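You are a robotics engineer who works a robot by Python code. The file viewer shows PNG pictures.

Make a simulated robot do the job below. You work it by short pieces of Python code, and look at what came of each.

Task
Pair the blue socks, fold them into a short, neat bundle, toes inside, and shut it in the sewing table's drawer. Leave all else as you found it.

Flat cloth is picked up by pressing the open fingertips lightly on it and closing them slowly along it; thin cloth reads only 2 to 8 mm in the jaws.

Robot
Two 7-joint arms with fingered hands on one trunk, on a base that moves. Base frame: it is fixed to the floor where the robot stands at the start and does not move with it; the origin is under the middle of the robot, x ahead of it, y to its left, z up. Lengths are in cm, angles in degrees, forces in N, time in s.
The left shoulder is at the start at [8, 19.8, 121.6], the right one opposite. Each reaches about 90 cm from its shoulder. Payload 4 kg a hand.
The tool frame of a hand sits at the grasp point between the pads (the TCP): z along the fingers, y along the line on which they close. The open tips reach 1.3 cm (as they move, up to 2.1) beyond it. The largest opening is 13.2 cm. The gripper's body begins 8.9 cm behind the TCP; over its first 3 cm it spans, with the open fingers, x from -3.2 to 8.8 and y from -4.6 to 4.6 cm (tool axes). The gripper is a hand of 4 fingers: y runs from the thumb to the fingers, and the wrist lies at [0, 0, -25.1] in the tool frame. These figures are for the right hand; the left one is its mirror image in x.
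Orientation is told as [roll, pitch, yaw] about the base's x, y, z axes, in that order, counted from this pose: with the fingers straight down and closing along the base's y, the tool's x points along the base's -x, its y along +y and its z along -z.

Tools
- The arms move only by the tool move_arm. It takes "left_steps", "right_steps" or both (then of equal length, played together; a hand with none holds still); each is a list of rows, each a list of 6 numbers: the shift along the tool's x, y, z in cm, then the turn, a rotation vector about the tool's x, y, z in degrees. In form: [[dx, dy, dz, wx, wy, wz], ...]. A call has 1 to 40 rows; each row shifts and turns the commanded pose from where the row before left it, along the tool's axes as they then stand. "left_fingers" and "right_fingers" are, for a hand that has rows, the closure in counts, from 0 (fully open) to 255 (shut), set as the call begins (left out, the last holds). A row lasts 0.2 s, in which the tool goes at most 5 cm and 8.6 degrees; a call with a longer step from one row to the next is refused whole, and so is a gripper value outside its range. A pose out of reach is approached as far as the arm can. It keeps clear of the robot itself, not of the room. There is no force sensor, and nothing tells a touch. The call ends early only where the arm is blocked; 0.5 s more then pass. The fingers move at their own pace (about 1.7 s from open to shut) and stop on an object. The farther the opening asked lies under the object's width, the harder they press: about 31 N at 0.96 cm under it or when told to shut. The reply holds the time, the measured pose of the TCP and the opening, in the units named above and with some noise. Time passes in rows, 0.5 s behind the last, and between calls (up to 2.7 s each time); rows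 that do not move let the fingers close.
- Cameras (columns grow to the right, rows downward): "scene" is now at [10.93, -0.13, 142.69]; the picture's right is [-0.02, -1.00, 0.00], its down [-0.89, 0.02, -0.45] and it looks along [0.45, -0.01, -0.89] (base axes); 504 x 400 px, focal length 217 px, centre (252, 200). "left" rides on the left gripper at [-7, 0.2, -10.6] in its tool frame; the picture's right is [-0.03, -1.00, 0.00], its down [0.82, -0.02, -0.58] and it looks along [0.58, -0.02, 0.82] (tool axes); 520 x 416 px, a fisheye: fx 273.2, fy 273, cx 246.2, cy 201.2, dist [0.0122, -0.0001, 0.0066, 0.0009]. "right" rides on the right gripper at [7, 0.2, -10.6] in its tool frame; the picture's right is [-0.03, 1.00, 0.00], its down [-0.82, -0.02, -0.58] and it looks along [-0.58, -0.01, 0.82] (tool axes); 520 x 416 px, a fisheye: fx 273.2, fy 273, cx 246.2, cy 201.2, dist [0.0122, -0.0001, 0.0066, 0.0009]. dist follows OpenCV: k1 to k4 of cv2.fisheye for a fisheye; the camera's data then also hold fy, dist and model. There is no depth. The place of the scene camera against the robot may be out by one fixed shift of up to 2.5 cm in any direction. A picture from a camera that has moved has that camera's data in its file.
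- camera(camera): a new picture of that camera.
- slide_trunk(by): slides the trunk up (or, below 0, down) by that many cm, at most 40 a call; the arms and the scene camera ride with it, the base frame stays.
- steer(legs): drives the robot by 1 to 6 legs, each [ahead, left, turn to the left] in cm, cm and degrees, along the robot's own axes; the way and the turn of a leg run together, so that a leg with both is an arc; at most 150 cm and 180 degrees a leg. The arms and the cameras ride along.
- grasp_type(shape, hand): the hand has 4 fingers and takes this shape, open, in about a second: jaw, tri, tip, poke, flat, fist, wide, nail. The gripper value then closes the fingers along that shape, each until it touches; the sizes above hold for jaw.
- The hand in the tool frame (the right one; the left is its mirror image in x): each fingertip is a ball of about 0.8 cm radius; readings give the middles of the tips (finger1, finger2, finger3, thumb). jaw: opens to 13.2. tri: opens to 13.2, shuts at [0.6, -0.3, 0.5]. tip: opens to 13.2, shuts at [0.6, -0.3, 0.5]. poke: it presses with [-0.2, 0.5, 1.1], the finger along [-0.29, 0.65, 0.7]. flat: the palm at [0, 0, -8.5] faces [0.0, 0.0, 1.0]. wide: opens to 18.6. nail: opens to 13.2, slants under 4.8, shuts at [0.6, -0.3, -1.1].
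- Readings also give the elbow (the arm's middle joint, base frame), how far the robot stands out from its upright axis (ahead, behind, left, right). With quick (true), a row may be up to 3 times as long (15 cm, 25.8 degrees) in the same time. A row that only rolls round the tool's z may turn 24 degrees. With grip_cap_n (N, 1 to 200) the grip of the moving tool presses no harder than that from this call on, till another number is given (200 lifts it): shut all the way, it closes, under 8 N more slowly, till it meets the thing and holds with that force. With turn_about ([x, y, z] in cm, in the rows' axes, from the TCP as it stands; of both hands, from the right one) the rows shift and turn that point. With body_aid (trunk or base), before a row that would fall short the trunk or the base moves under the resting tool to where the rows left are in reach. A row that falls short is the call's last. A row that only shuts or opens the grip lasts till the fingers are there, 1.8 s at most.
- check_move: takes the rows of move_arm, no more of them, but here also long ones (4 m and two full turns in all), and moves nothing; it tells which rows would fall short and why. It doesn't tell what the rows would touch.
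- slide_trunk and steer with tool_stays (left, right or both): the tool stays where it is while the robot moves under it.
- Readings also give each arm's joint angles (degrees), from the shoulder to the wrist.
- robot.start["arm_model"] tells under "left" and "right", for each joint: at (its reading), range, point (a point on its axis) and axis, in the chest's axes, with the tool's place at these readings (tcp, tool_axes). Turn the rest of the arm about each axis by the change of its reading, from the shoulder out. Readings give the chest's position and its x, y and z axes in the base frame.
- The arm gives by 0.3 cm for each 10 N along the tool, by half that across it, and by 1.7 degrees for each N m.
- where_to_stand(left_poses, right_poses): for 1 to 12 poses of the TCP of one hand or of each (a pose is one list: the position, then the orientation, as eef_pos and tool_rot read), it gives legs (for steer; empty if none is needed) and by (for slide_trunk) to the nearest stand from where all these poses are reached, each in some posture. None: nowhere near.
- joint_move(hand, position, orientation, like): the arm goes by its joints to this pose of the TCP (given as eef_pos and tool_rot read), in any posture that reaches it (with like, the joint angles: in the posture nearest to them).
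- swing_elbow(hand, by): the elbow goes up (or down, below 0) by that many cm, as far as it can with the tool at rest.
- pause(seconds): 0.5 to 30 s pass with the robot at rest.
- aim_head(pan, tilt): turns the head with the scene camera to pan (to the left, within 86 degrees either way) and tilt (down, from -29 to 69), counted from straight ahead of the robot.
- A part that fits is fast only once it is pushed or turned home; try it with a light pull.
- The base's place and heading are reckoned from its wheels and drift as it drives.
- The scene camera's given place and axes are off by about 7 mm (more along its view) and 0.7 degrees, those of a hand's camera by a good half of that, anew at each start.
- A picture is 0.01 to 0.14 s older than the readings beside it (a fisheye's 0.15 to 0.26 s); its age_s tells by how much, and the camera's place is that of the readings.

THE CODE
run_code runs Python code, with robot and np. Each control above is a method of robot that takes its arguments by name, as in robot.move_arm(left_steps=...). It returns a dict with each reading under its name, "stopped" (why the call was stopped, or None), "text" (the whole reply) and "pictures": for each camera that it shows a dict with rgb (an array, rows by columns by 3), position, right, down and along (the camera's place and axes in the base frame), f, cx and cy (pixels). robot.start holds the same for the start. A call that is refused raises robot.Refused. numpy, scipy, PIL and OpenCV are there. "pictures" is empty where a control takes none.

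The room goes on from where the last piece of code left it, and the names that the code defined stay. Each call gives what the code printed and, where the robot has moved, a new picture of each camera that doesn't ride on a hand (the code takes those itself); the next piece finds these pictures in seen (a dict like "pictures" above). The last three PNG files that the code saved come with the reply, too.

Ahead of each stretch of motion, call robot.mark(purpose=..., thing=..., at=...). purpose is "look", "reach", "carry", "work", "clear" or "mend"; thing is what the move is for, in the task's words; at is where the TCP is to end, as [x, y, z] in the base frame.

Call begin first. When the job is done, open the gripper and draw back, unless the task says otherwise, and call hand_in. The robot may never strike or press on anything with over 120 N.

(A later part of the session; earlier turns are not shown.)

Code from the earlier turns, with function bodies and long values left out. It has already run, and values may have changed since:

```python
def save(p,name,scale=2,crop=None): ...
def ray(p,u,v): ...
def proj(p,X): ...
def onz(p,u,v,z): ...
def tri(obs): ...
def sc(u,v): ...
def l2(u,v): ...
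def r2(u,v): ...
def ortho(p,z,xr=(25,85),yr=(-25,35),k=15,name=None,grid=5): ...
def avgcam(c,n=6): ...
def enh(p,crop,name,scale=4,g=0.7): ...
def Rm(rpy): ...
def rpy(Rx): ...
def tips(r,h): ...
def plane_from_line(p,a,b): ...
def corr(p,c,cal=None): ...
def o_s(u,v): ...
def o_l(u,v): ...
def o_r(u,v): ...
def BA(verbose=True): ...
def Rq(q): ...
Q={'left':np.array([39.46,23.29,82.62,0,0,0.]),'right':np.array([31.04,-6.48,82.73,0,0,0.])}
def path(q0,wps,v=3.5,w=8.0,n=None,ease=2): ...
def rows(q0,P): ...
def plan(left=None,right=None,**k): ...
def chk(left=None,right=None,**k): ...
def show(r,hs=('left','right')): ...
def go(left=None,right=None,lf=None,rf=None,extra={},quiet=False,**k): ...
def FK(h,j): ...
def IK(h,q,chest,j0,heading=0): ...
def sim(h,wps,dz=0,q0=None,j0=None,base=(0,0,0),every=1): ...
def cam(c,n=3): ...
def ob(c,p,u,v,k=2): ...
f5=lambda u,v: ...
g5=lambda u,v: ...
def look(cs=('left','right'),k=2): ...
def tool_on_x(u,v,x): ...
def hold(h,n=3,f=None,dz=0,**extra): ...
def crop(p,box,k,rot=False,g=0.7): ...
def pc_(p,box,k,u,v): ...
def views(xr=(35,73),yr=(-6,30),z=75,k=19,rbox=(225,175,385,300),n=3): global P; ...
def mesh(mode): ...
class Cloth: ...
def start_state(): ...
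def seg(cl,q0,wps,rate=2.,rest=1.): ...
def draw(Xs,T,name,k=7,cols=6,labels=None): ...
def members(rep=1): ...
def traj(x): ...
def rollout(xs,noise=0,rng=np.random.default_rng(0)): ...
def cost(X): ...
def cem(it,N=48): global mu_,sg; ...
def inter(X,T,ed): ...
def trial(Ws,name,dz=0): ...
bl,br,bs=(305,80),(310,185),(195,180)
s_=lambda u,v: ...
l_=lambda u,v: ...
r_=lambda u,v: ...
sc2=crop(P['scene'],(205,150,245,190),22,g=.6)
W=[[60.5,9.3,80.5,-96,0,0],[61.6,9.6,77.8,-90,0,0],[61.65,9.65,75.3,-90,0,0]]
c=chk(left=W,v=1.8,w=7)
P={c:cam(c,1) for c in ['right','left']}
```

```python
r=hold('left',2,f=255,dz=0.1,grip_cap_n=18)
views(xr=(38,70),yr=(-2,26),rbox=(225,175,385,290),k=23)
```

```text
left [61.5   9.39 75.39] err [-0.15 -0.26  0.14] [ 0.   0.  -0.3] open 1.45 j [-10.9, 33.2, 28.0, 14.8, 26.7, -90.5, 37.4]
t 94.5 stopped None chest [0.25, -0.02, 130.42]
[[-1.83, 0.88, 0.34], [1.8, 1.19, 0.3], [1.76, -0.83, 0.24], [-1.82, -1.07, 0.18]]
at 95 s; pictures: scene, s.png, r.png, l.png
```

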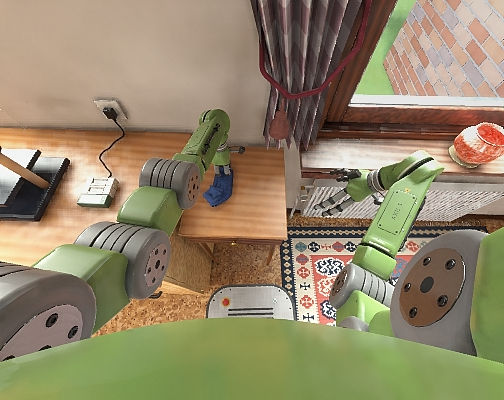

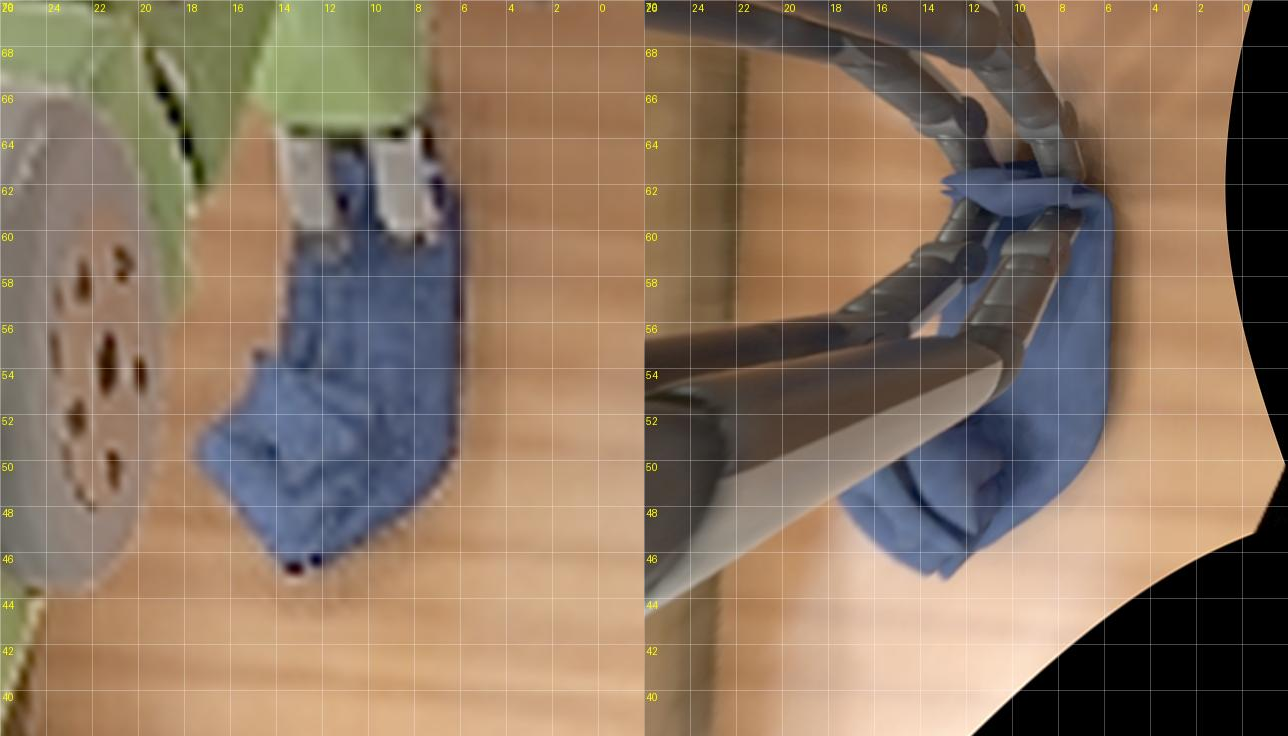

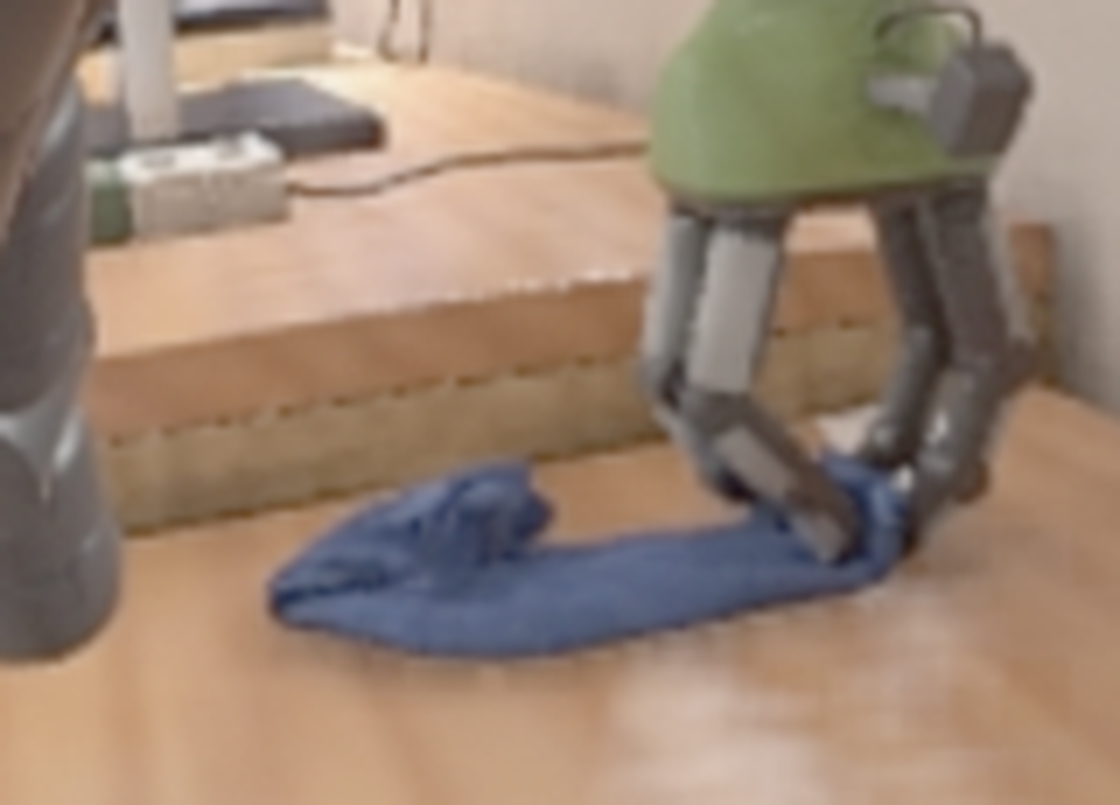

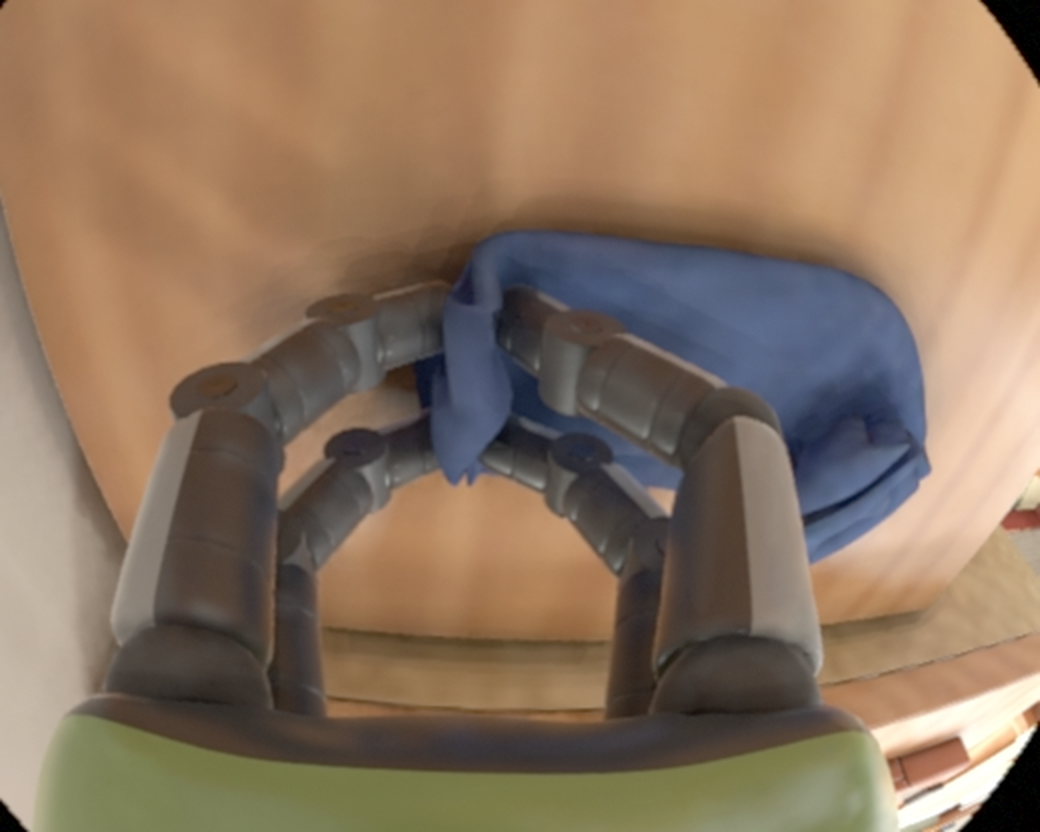

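```python
W=[[61.0,9.6,79.2,-90,-2,0],[57.8,9.8,82.4,-96,-9,2],[53.6,10.4,83.6,-108,-17,8],[51.3,11.8,83.0,-120,-24,16],[49.8,13.0,81.2,-129,-29,24]]
c=chk(left=W,v=1.4,w=6)
if 'every row' in c['text']:
    robot.mark(purpose="work",thing="blue socks: fold the cuffs over the toes",at=[49.5,13.2,80.5])
    r=go(left=W,v=1.4,w=6)
    views(xr=(38,66),yr=(-2,26),rbox=(265,175,385,270),k=24)
```

```text
17 every row is in reach
left fingertips at the last pose, as now bent (base frame): [[49.2, 10.9, 81.6], [51.6, 13.6, 81.7], [50.4, 14.6, 80.6], [48.0, 11.9, 80.5]]
left [49.68 12.84 81.2 ] err [-0.12 -0.16  0.  ] [ 0.1 -0.2  0.1] open 1.1 j [5.6, -38.3, 60.1, 71.2, 50.3, -79.1, -27.2]
t 98.4 stopped None chest [0.12, 0.03, 130.69]
at 99 s; pictures: scene, s.png, r.png, l.png
```

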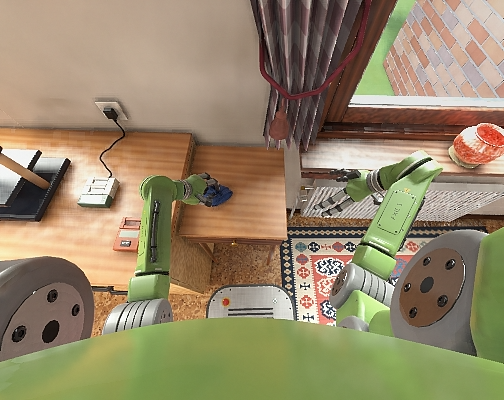

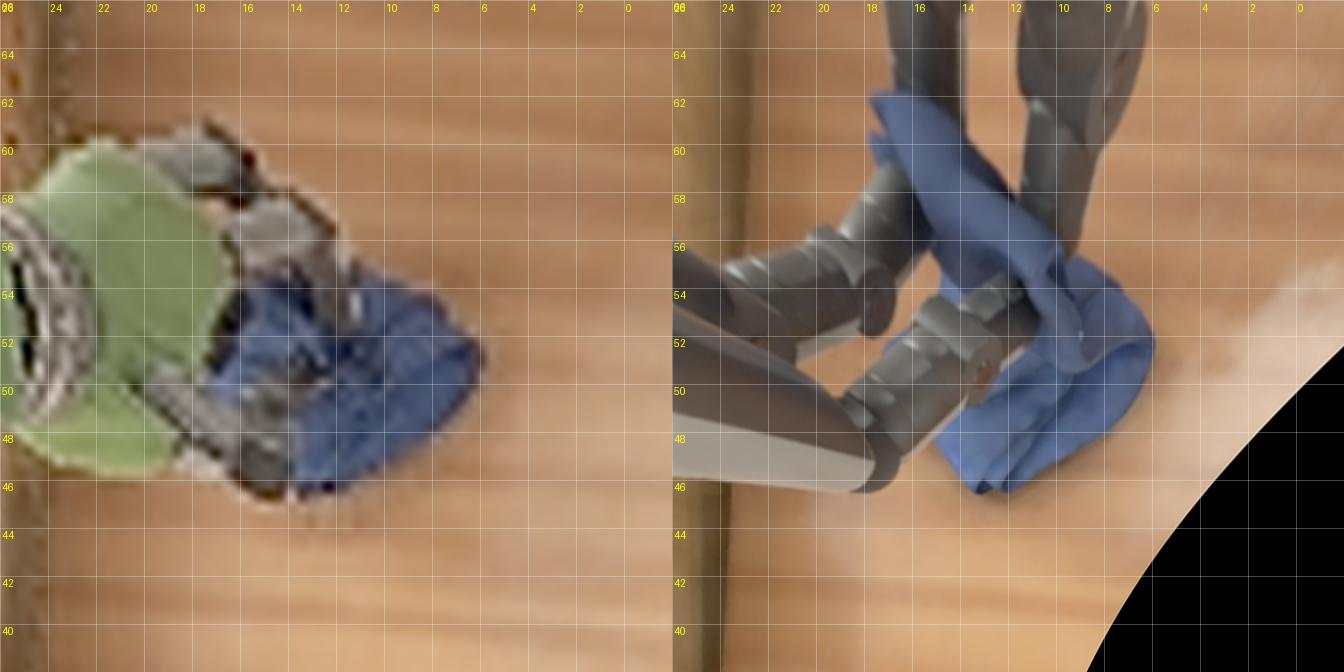

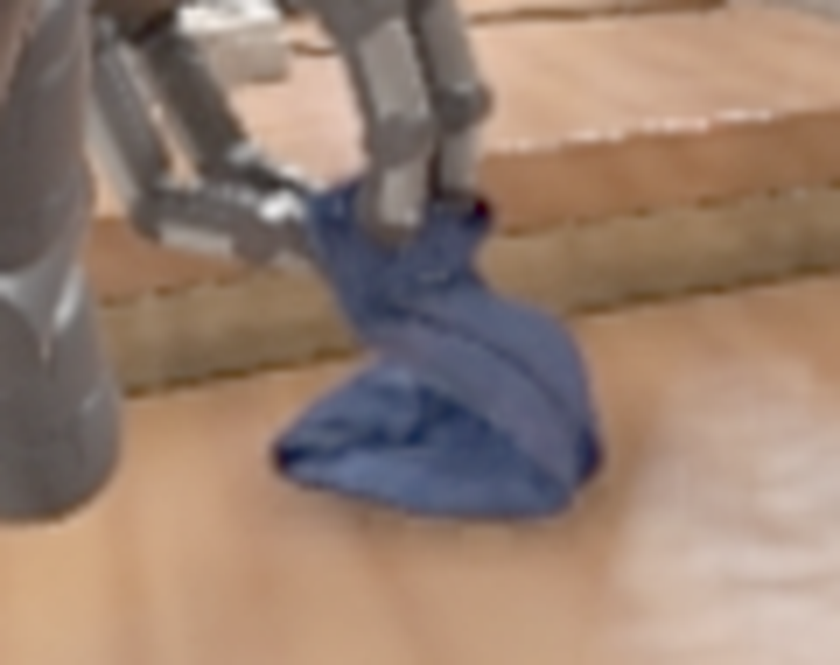

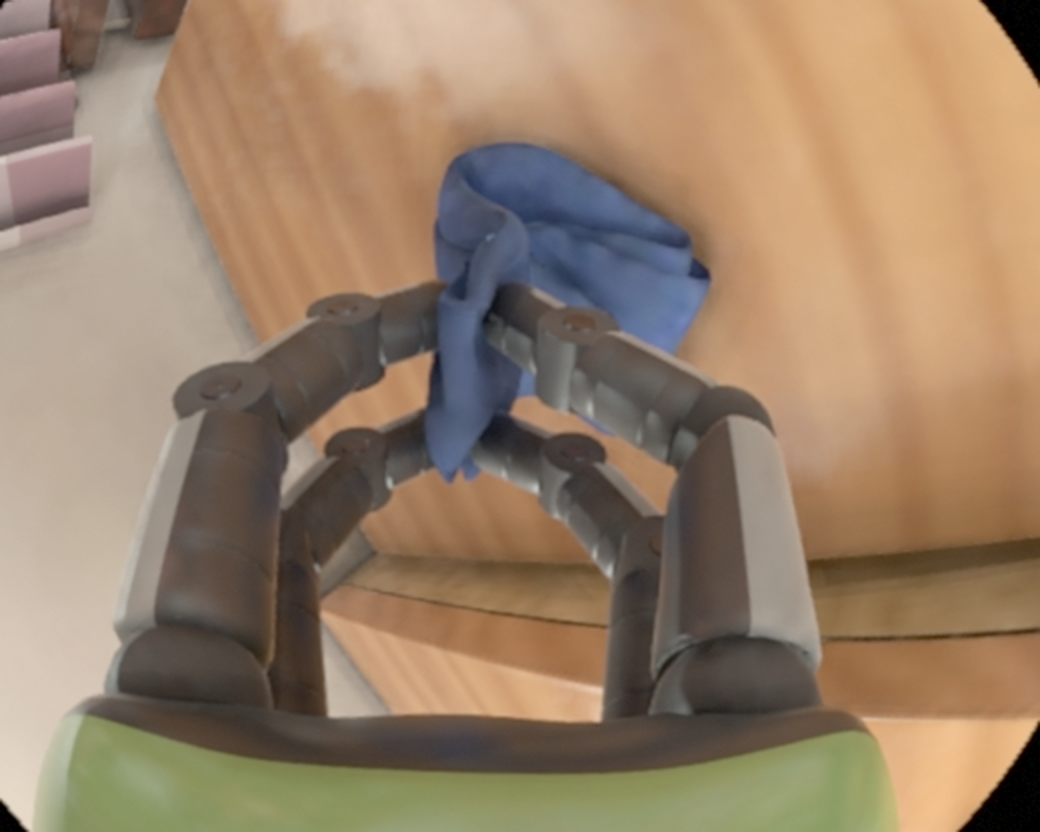

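```python
r=go(left=[[48.8,13.9,79.9,-131,-34,30]],v=.8,w=4,ease=1)
views(xr=(38,66),yr=(-2,26),rbox=(285,180,375,250),k=24)
crop(P['right'],(285,180,375,250),12,g=.5).rotate(180).save('r.png')
```

```text
left [48.76 13.81 79.84] err [-0.04 -0.09 -0.06] [ 0.   0.  -0.3] open 1.1 j [12.2, -38.8, 54.6, 72.1, 60.8, -74.8, -43.0]
t 99.7 stopped None chest [0.11, 0.03, 130.69]
at 100 s; pictures: scene, s.png, l.png, r.png
```

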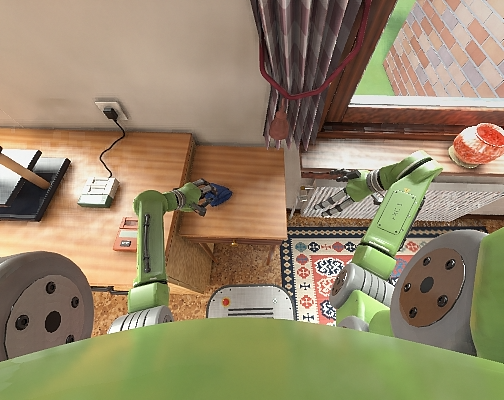

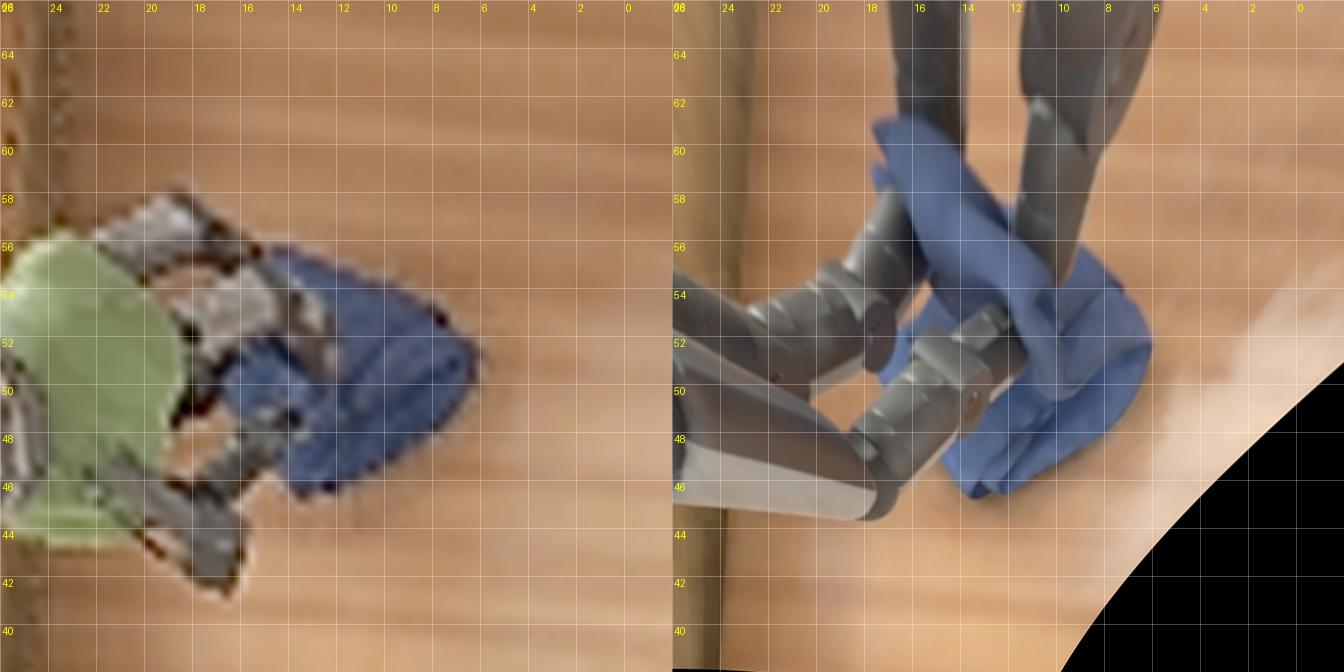

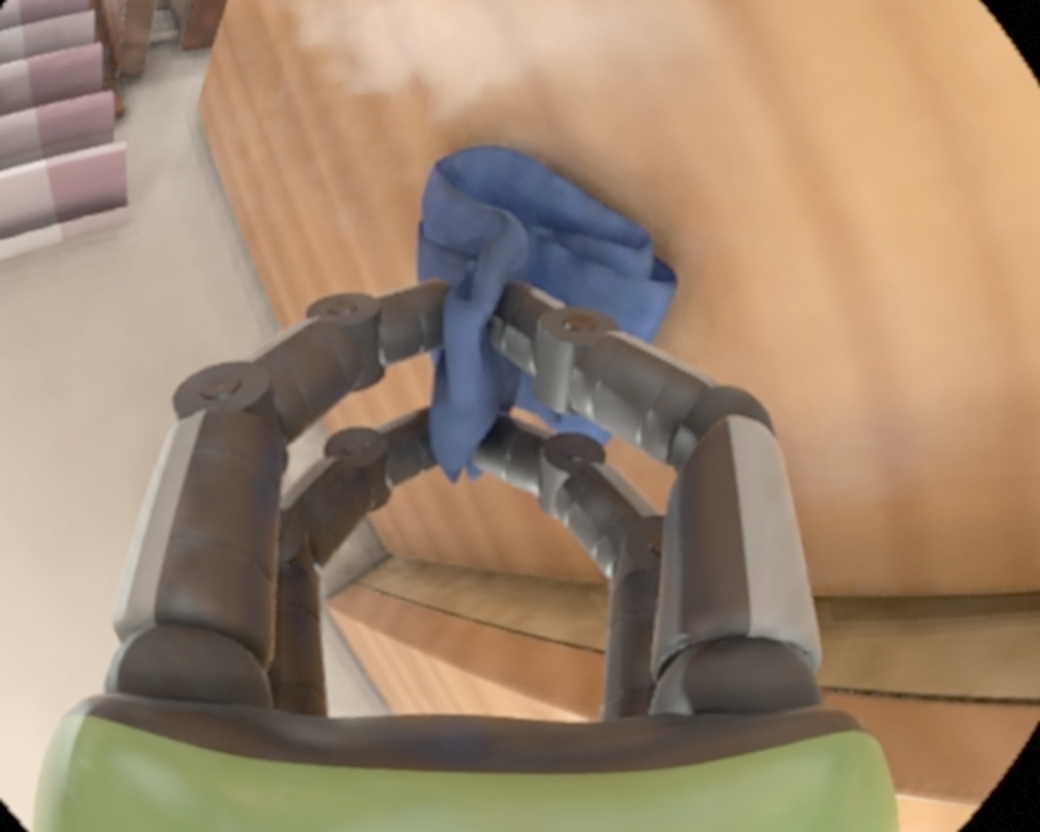

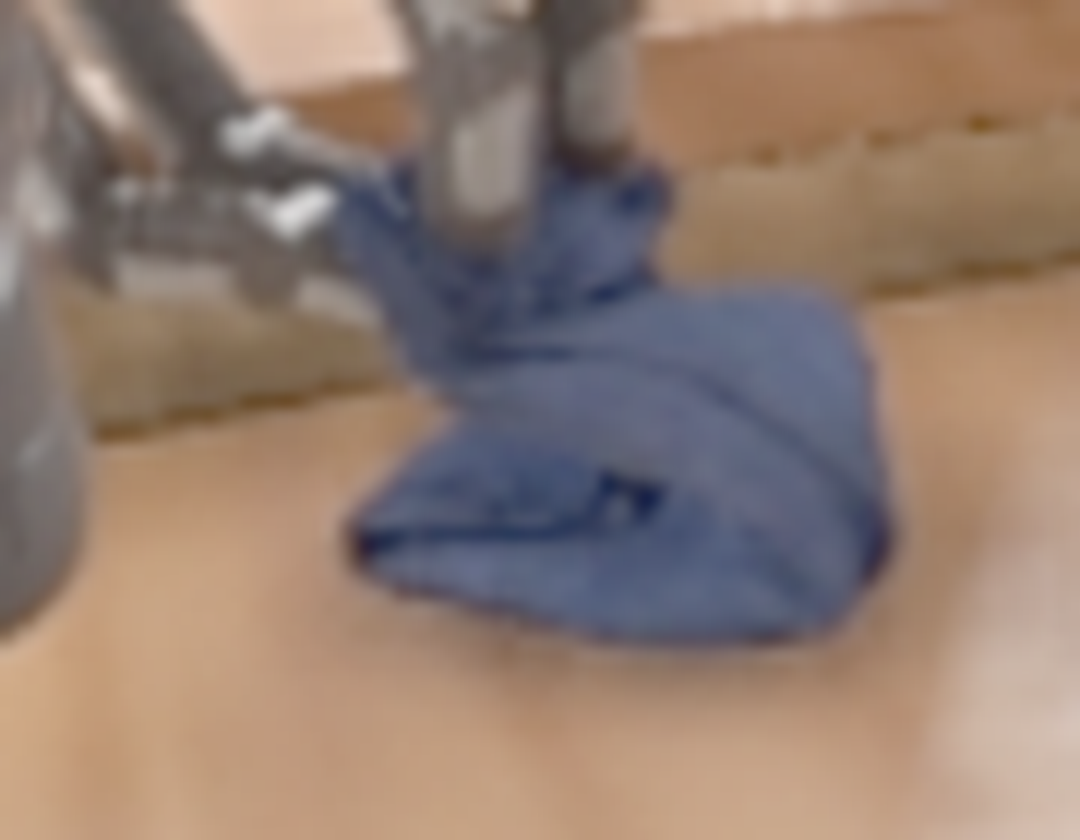

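```python
robot.mark(purpose="clear",thing="cuffs of the blue socks",at=[46,15,86])
Pp=path(Q['left'],[[46.8,15.7,79.9,-131,-28,24],[45.0,17.2,80.6,-131,-18,15],[45.3,16.3,86,-133,-6,6]],v=1.3,w=6)
r=robot.move_arm(left_steps=rows(Q['left'],[Q['left']]*2)+rows(Q['left'],Pp),left_fingers=182,grip_cap_n=200);Q['left']=Pp[-1];show(r,['left'])
views(xr=(38,62),yr=(0,26),z=76,rbox=(285,180,375,250),k=26)
crop(P['right'],(285,180,375,250),12,g=.5).rotate(180).save('r.png')
```

```text
left [45.08 16.22 86.1 ] err [-0.22 -0.08  0.1 ] [ 0.2 -0.1  0. ] open 3.83 j [-1.7, -33.3, 71.7, 68.3, 49.4, -124.7, 3.6]
t 103.2 stopped None chest [0.14, 0.02, 130.7]
at 103 s; pictures: scene, s.png, l.png, r.png
```

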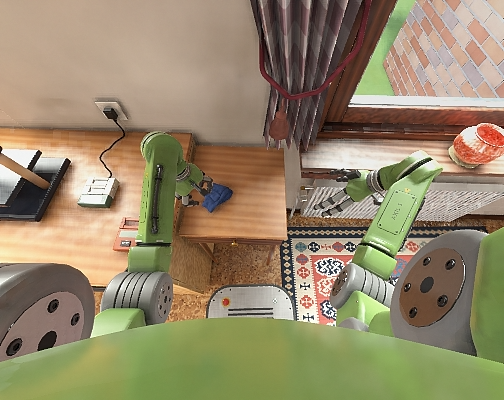

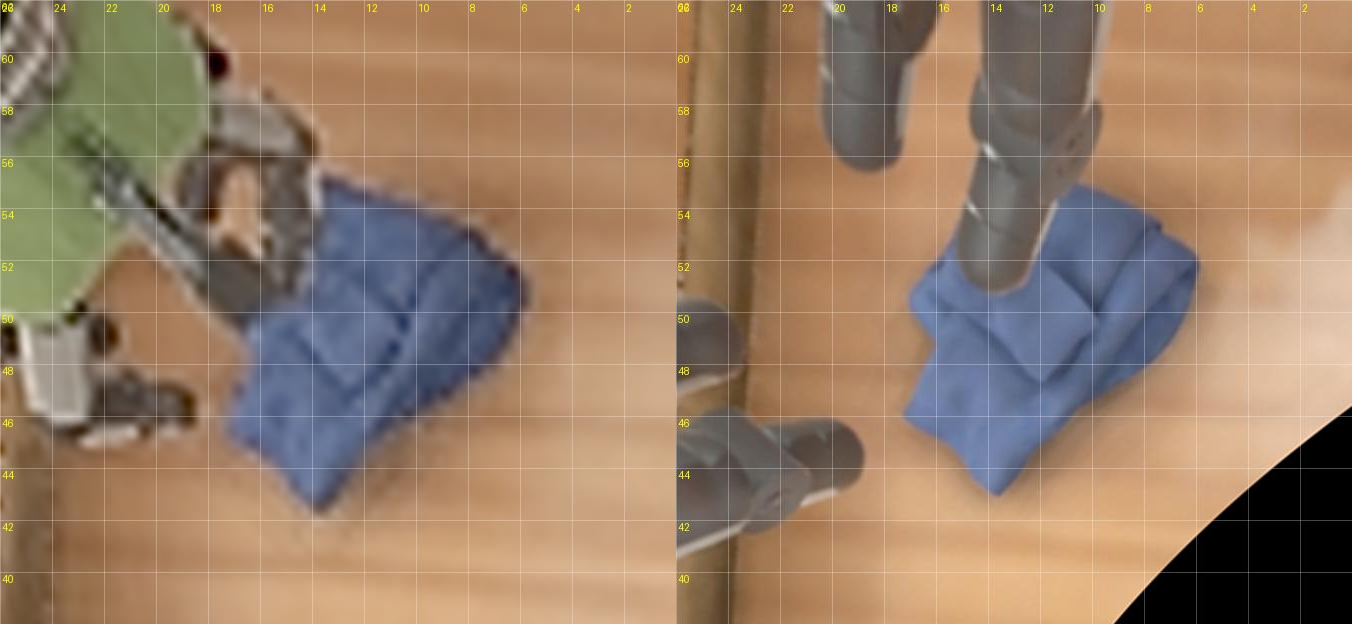

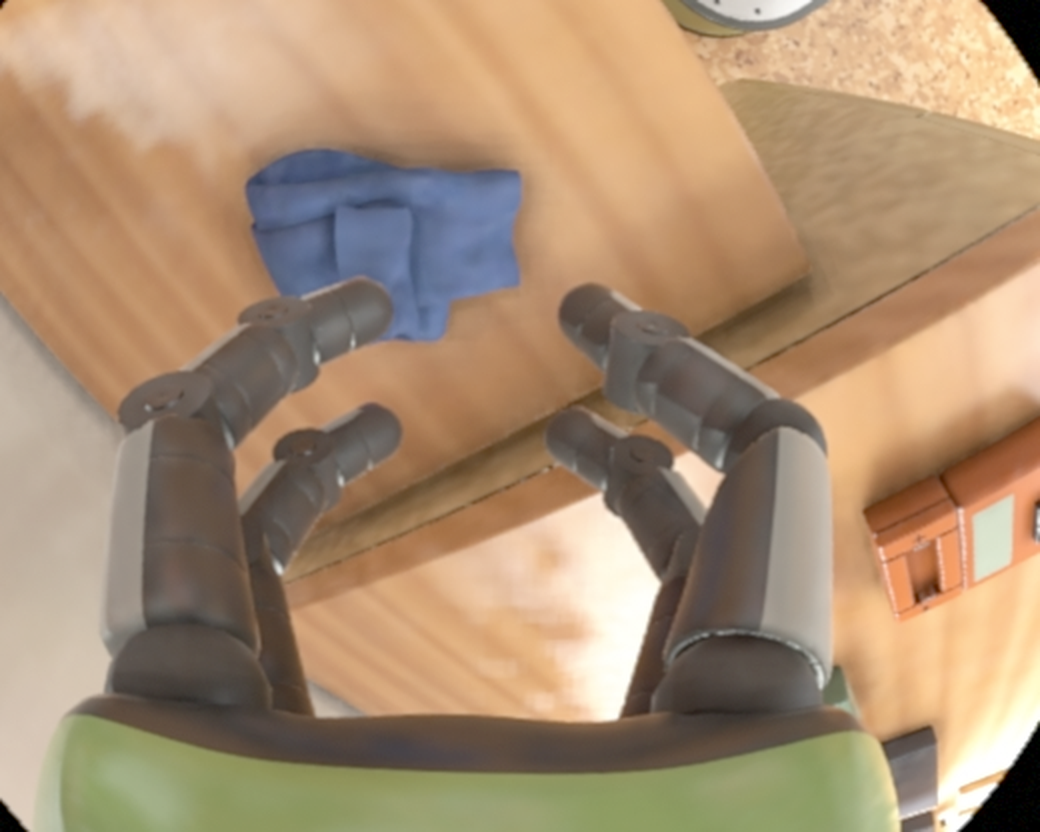

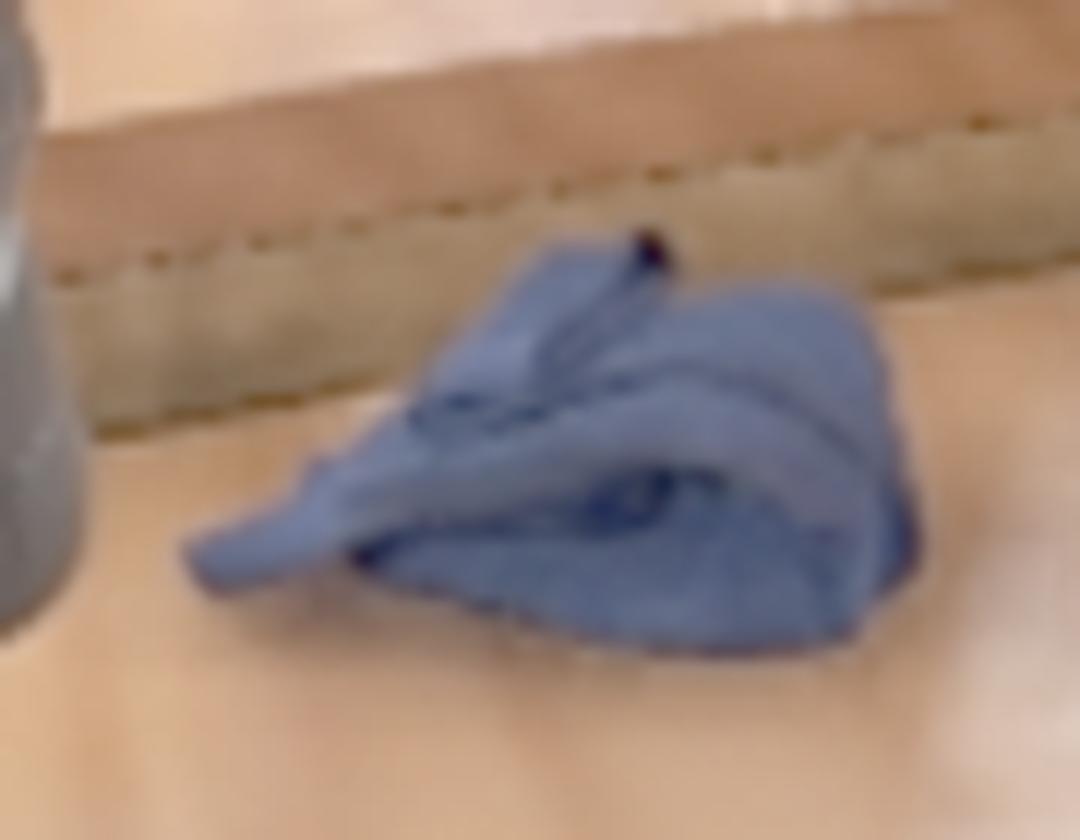

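```python
P={c:cam(c,8) for c in ['scene','left','right']}
bl,br,bs=(115,60),(295,180),(195,175)
crop(P['left'],(115,60,275,185),8,g=.55).save('l.png')
crop(P['right'],(295,180,370,235),16,g=.5).save('r.png')
crop(P['scene'],(195,175,240,220),22,g=.6).save('s.png')
```

```text
at 103 s; pictures: l.png, r.png, s.png
```

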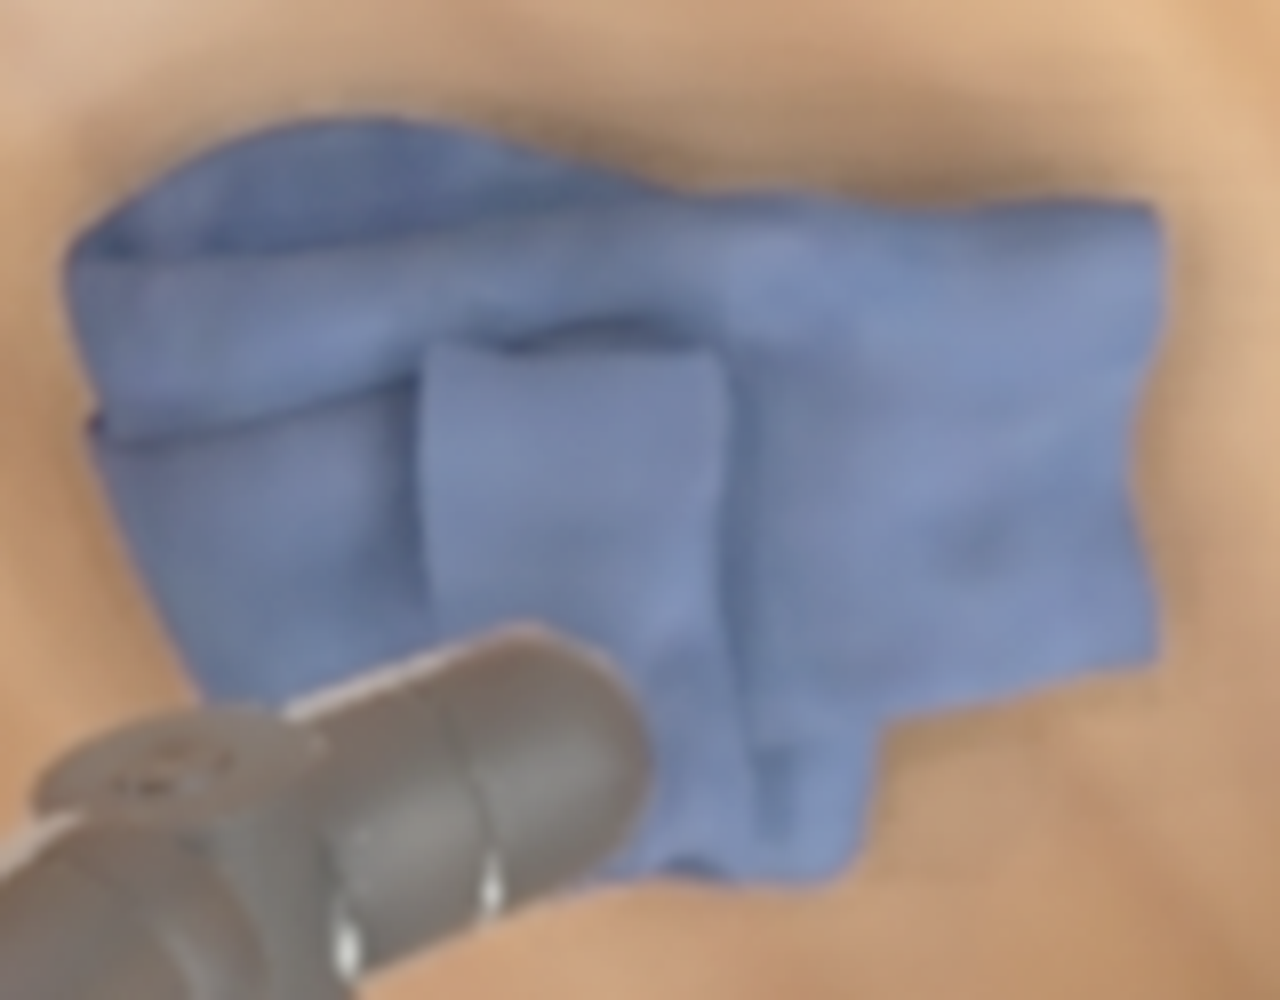

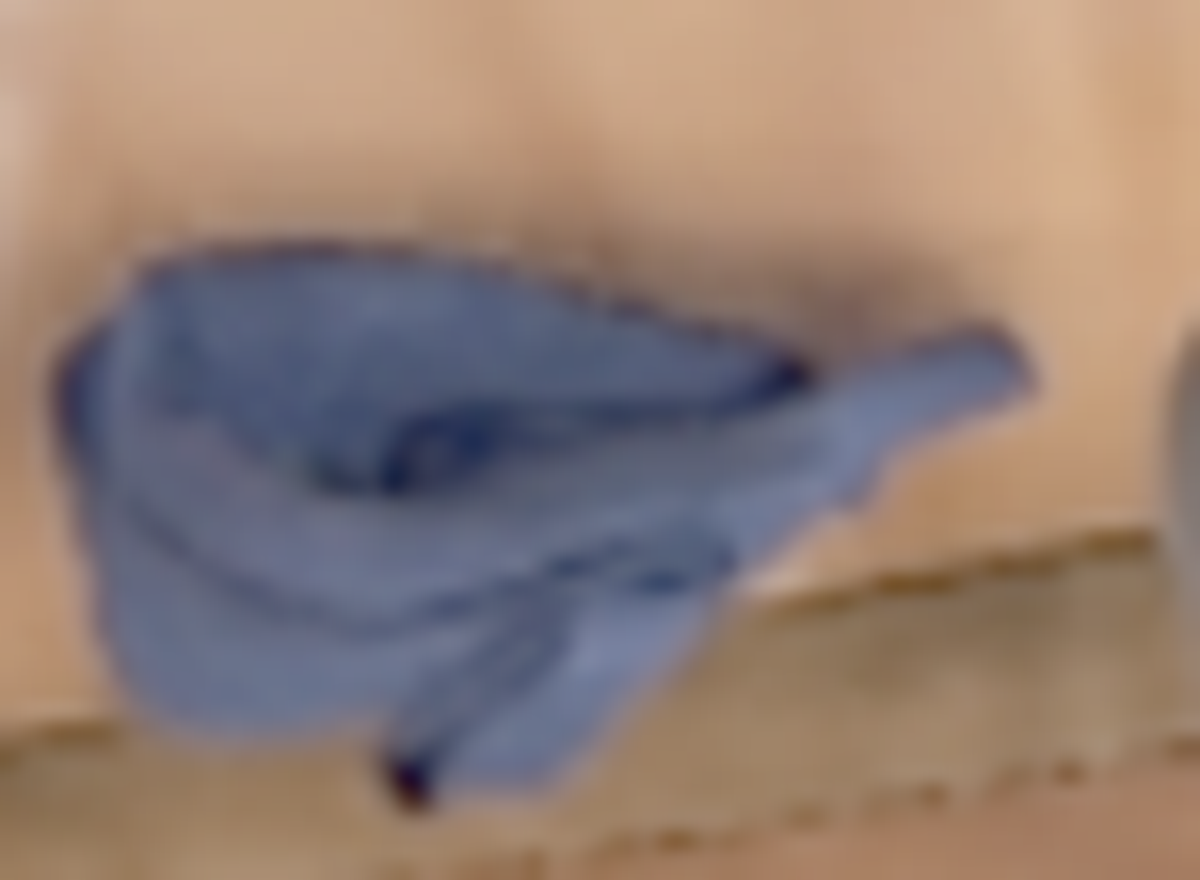

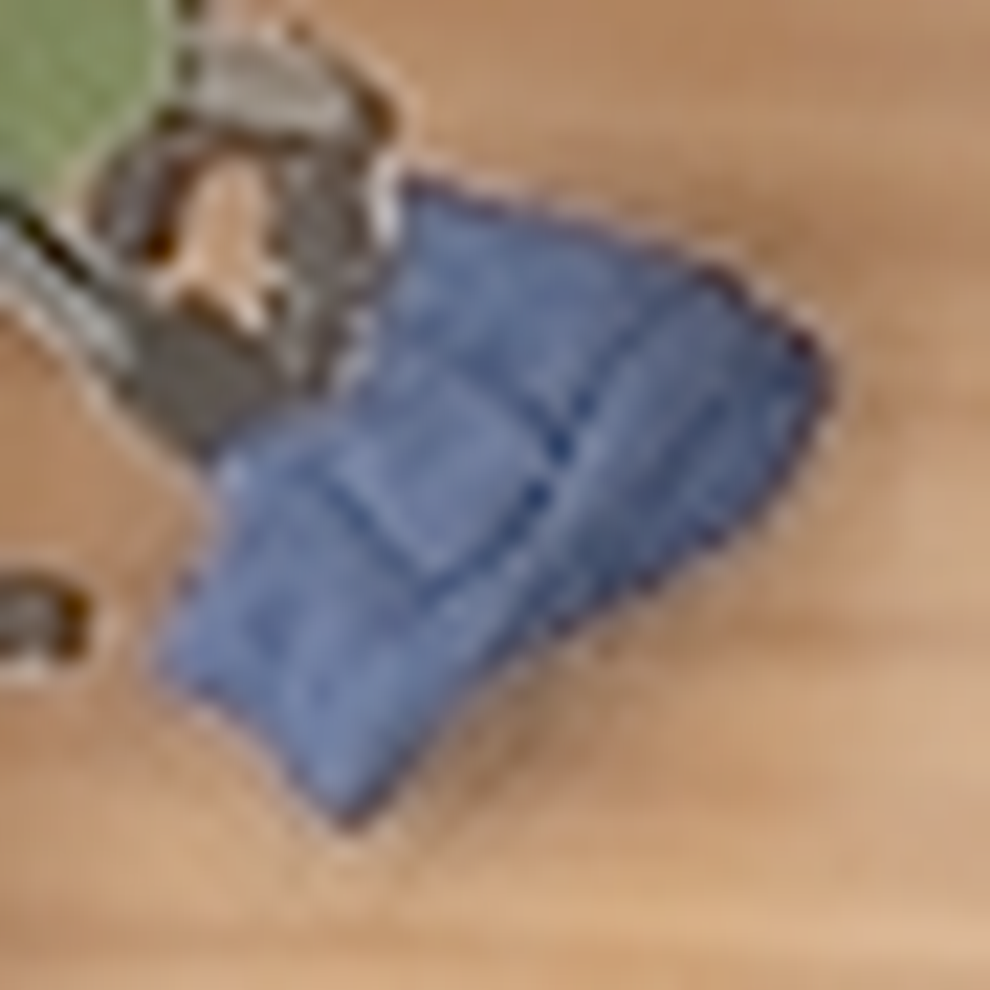

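```python
s_=lambda u,v:pc_(P['scene'],bs,22,u,v); l_=lambda u,v:pc_(P['left'],bl,8,u,v); r_=lambda u,v:pc_(P['right'],br,16,u,v)
print('stub near-rear corner',tri([l_(428,345),s_(555,440)]),tri([l_(428,345),r_(575,605)]),tri([l_(428,345),r_(545,780)]))
print('stub near-front corner',tri([l_(722,352),s_(425,590)]),tri([l_(722,352),r_(735,570)]))
print('stub far-rear corner (y guess)',[ (lambda o,d:(o+d*(y-o[1])/d[1]).round(1))(*ray(*r_(405,800))) for y in (12,13,14,15,16)])
print('U cuff',tri([l_(1158,205),s_(350,825),r_(985,330)]),tri([l_(1158,660),s_(155,665)]))
print('back corner',tri([l_(65,265),s_(830,375)]),tri([l_(92,428),s_(720,275)]))
print('back inner top',tri([s_(412,185),r_(150,725)]))
print('L edge at top',tri([l_(410,378),r_(370,632)]),tri([s_(600,375),r_(370,632)]))
print('fold inner',tri([l_(850,870),s_(225,470)]))
# epipolar curve of the left-picture edge in the right picture
for uv in [(428,345),(420,470),(435,620),(722,352),(720,540),(745,740)]:
    print(uv,[(z,((proj(P['right'],onz(*l_(*uv),z))+.5-br)*16).round().tolist(),((proj(P['scene'],onz(*l_(*uv),z))+.5-bs)*22).round().tolist()) for z in (77,78,79,80)])
```

```text
stub near-rear corner (array([47.89, 10.07, 79.36]), [0.04, 0.04]) (array([48.46,  9.92, 77.73]), [0.19, 0.19]) (array([48.44, 10.01, 79.34]), [0.52, 0.52])
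stub near-front corner (array([45.77, 12.08, 78.81]), [0.33, 0.33]) (array([46.79, 11.94, 77.  ]), [0.04, 0.04])
stub far-rear corner (y guess) [array([51.1, 12. , 79. ]), array([51.4, 13. , 78.7]), array([51.6, 14. , 78.4]), array([51.9, 15. , 78.1]), array([52.2, 16. , 77.9])]
U cuff (array([43.39, 13.96, 73.99]), [0.19, 0.19, 0.17]) (array([47.31, 18.24, 72.18]), [0.01, 0.01])
back corner (array([51.59,  5.92, 75.86]), [0.51, 0.51]) (array([52.42,  7.69, 77.21]), [0.08, 0.08])
back inner top (array([54.52, 13.24, 77.02]), [0.1, 0.1])
L edge at top (array([50.12,  9.85, 77.19]), [0.67, 0.67]) (array([50.47,  9.65, 77.46]), [0.22, 0.22])
fold inner (array([ 21.85,   4.41, 127.57]), [0.2, 0.2])
(428, 345) [(77, [502.0, 562.0], [591.0, 446.0]), (78, [558.0, 639.0], [576.0, 446.0]), (79, [614.0, 718.0], [560.0, 445.0]), (80, [671.0, 797.0], [544.0, 444.0])]
(420, 470) [(77, [433.0, 599.0], [546.0, 393.0]), (78, [491.0, 673.0], [532.0, 394.0]), (79, [550.0, 748.0], [518.0, 396.0]), (80, [609.0, 825.0], [504.0, 397.0])]
(435, 620) [(77, [371.0, 643.0], [479.0, 337.0]), (78, [430.0, 714.0], [468.0, 341.0]), (79, [490.0, 785.0], [457.0, 344.0]), (80, [551.0, 858.0], [445.0, 348.0])]
(722, 352) [(77, [729.0, 572.0], [462.0, 563.0]), (78, [773.0, 647.0], [451.0, 558.0]), (79, [819.0, 723.0], [440.0, 553.0]), (80, [864.0, 800.0], [429.0, 548.0])]
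(720, 540) [(77, [642.0, 625.0], [387.0, 492.0]), (78, [689.0, 695.0], [379.0, 490.0]), (79, [737.0, 767.0], [371.0, 488.0]), (80, [785.0, 840.0], [363.0, 485.0])]
(745, 740) [(77, [569.0, 681.0], [292.0, 424.0]), (78, [617.0, 746.0], [288.0, 424.0]), (79, [666.0, 814.0], [284.0, 424.0]), (80, [716.0, 882.0], [279.0, 424.0])]
at 103 s; pictures: none, as the robot has not moved
```

```python
f=np.array([-.79,.62]);E=np.array([50.1,12.05])
def bp(s,z,t=15): 
    xy=E+(s+3.25)*f; return [xy[0],xy[1],z+1.39,-128,.79*t,-.62*t]
robot.mark(purpose="work",thing="blue socks: smooth the turned-back cuff forward",at=bp(6,79.2)[:3])
r=go(left=[bp(-1.6,82.5,12),bp(-2.2,79.6),bp(-1.7,78.2),bp(0.2,78.15),bp(1.3,78.8)],v=1.2,w=5,lf=148)
P={c:cam(c,3) for c in ['left','right']}
crop(P['left'],(60,60,420,320),3,g=.6).save('l.png');crop(P['right'],(285,180,375,250),12,g=.5).rotate(180).save('r.png')
```

```text
left [46.4  14.66 80.25] err [-0.11 -0.21  0.06] [-0.1 -0.  -0.1] open 5.54 j [-11.7, -7.3, 62.3, 36.5, 41.8, -132.5, 21.3]
t 106.4 stopped None chest [0.22, -0.14, 130.67]
at 107 s; pictures: scene, l.png, r.png
```

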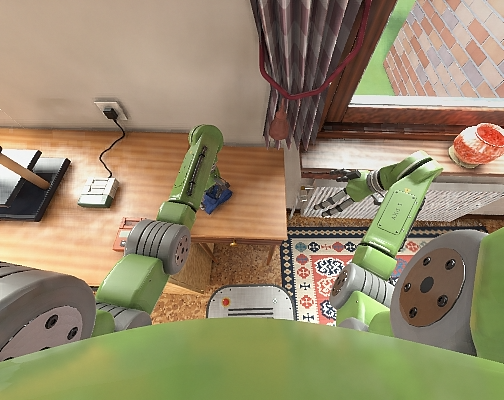

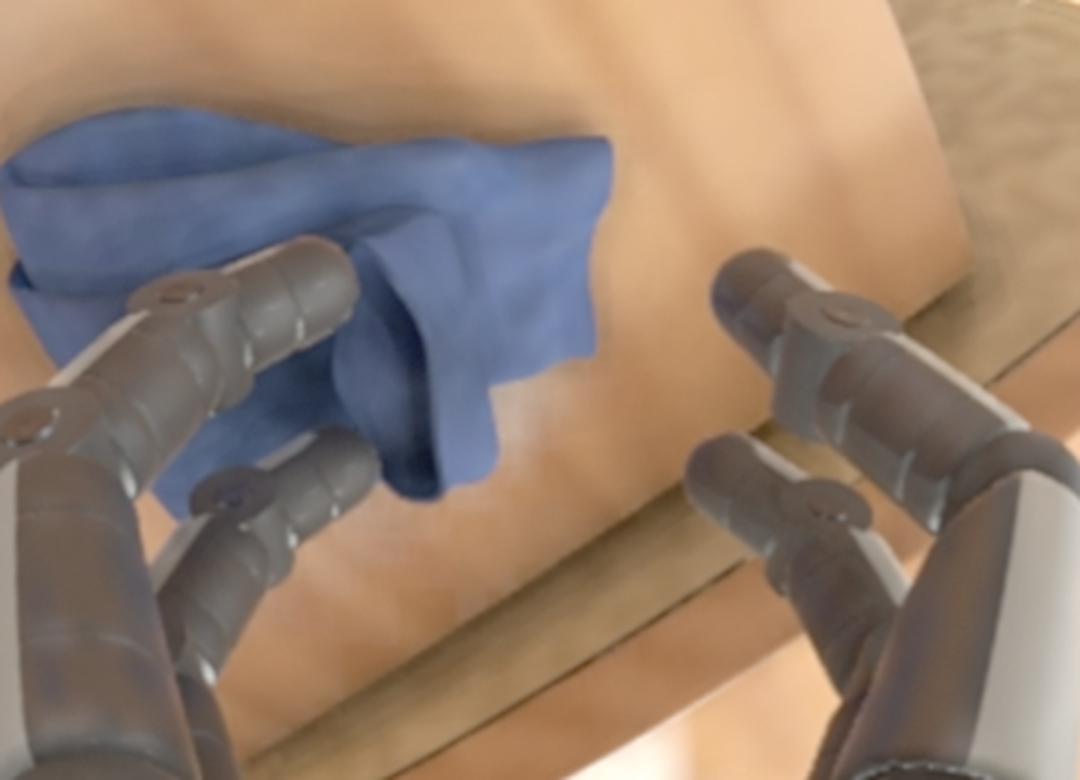

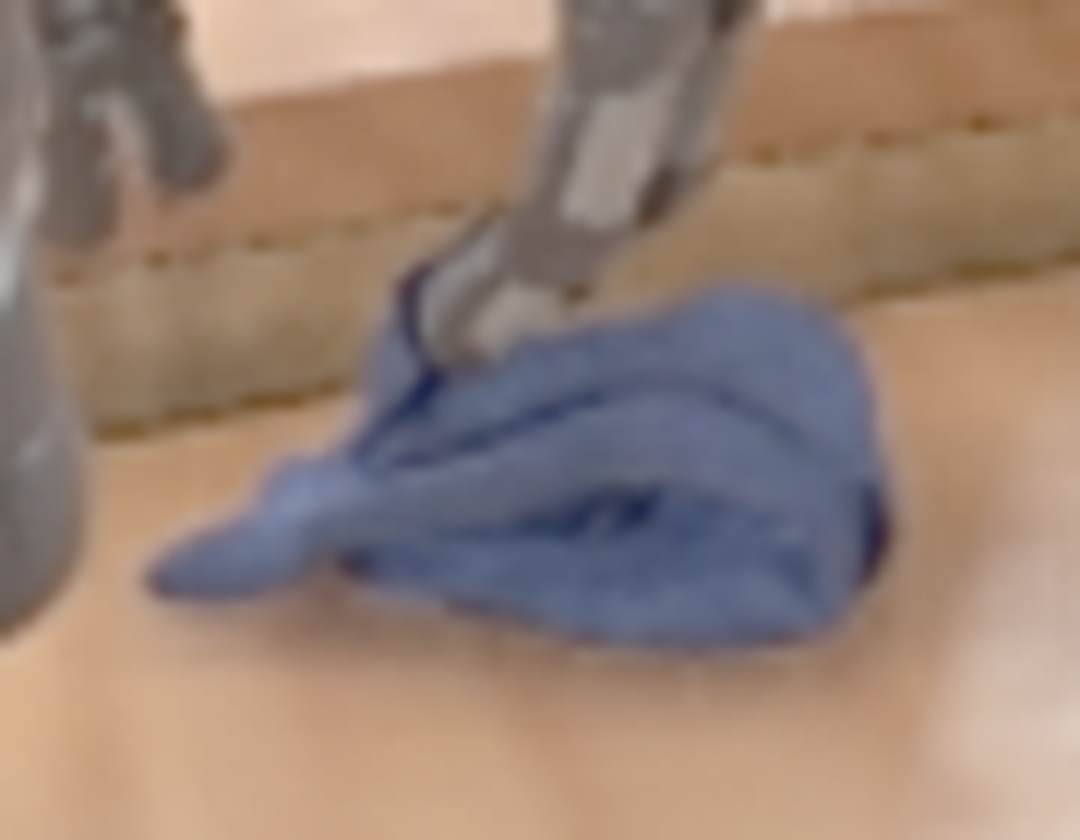

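```python
r=go(left=[bp(3.2,79.0),bp(5.3,78.6),bp(7.0,77.9),bp(7.2,81,8),[44.5,16.5,86.5,-133,0,0]],v=1.2,w=5)
views(xr=(38,62),yr=(0,26),z=76,rbox=(285,180,375,250),k=26)
crop(P['right'],(285,180,375,250),12,g=.5).rotate(180).save('r.png')
```

```text
left [44.31 16.21 86.62] err [-0.19 -0.29  0.12] [ 0.1 -0.1  0. ] open 5.54 j [-5.4, -30.9, 76.8, 59.6, 49.3, -133.6, 11.8]
t 109.9 stopped None chest [0.12, -0.05, 130.61]
at 110 s; pictures: scene, s.png, l.png, r.png
```

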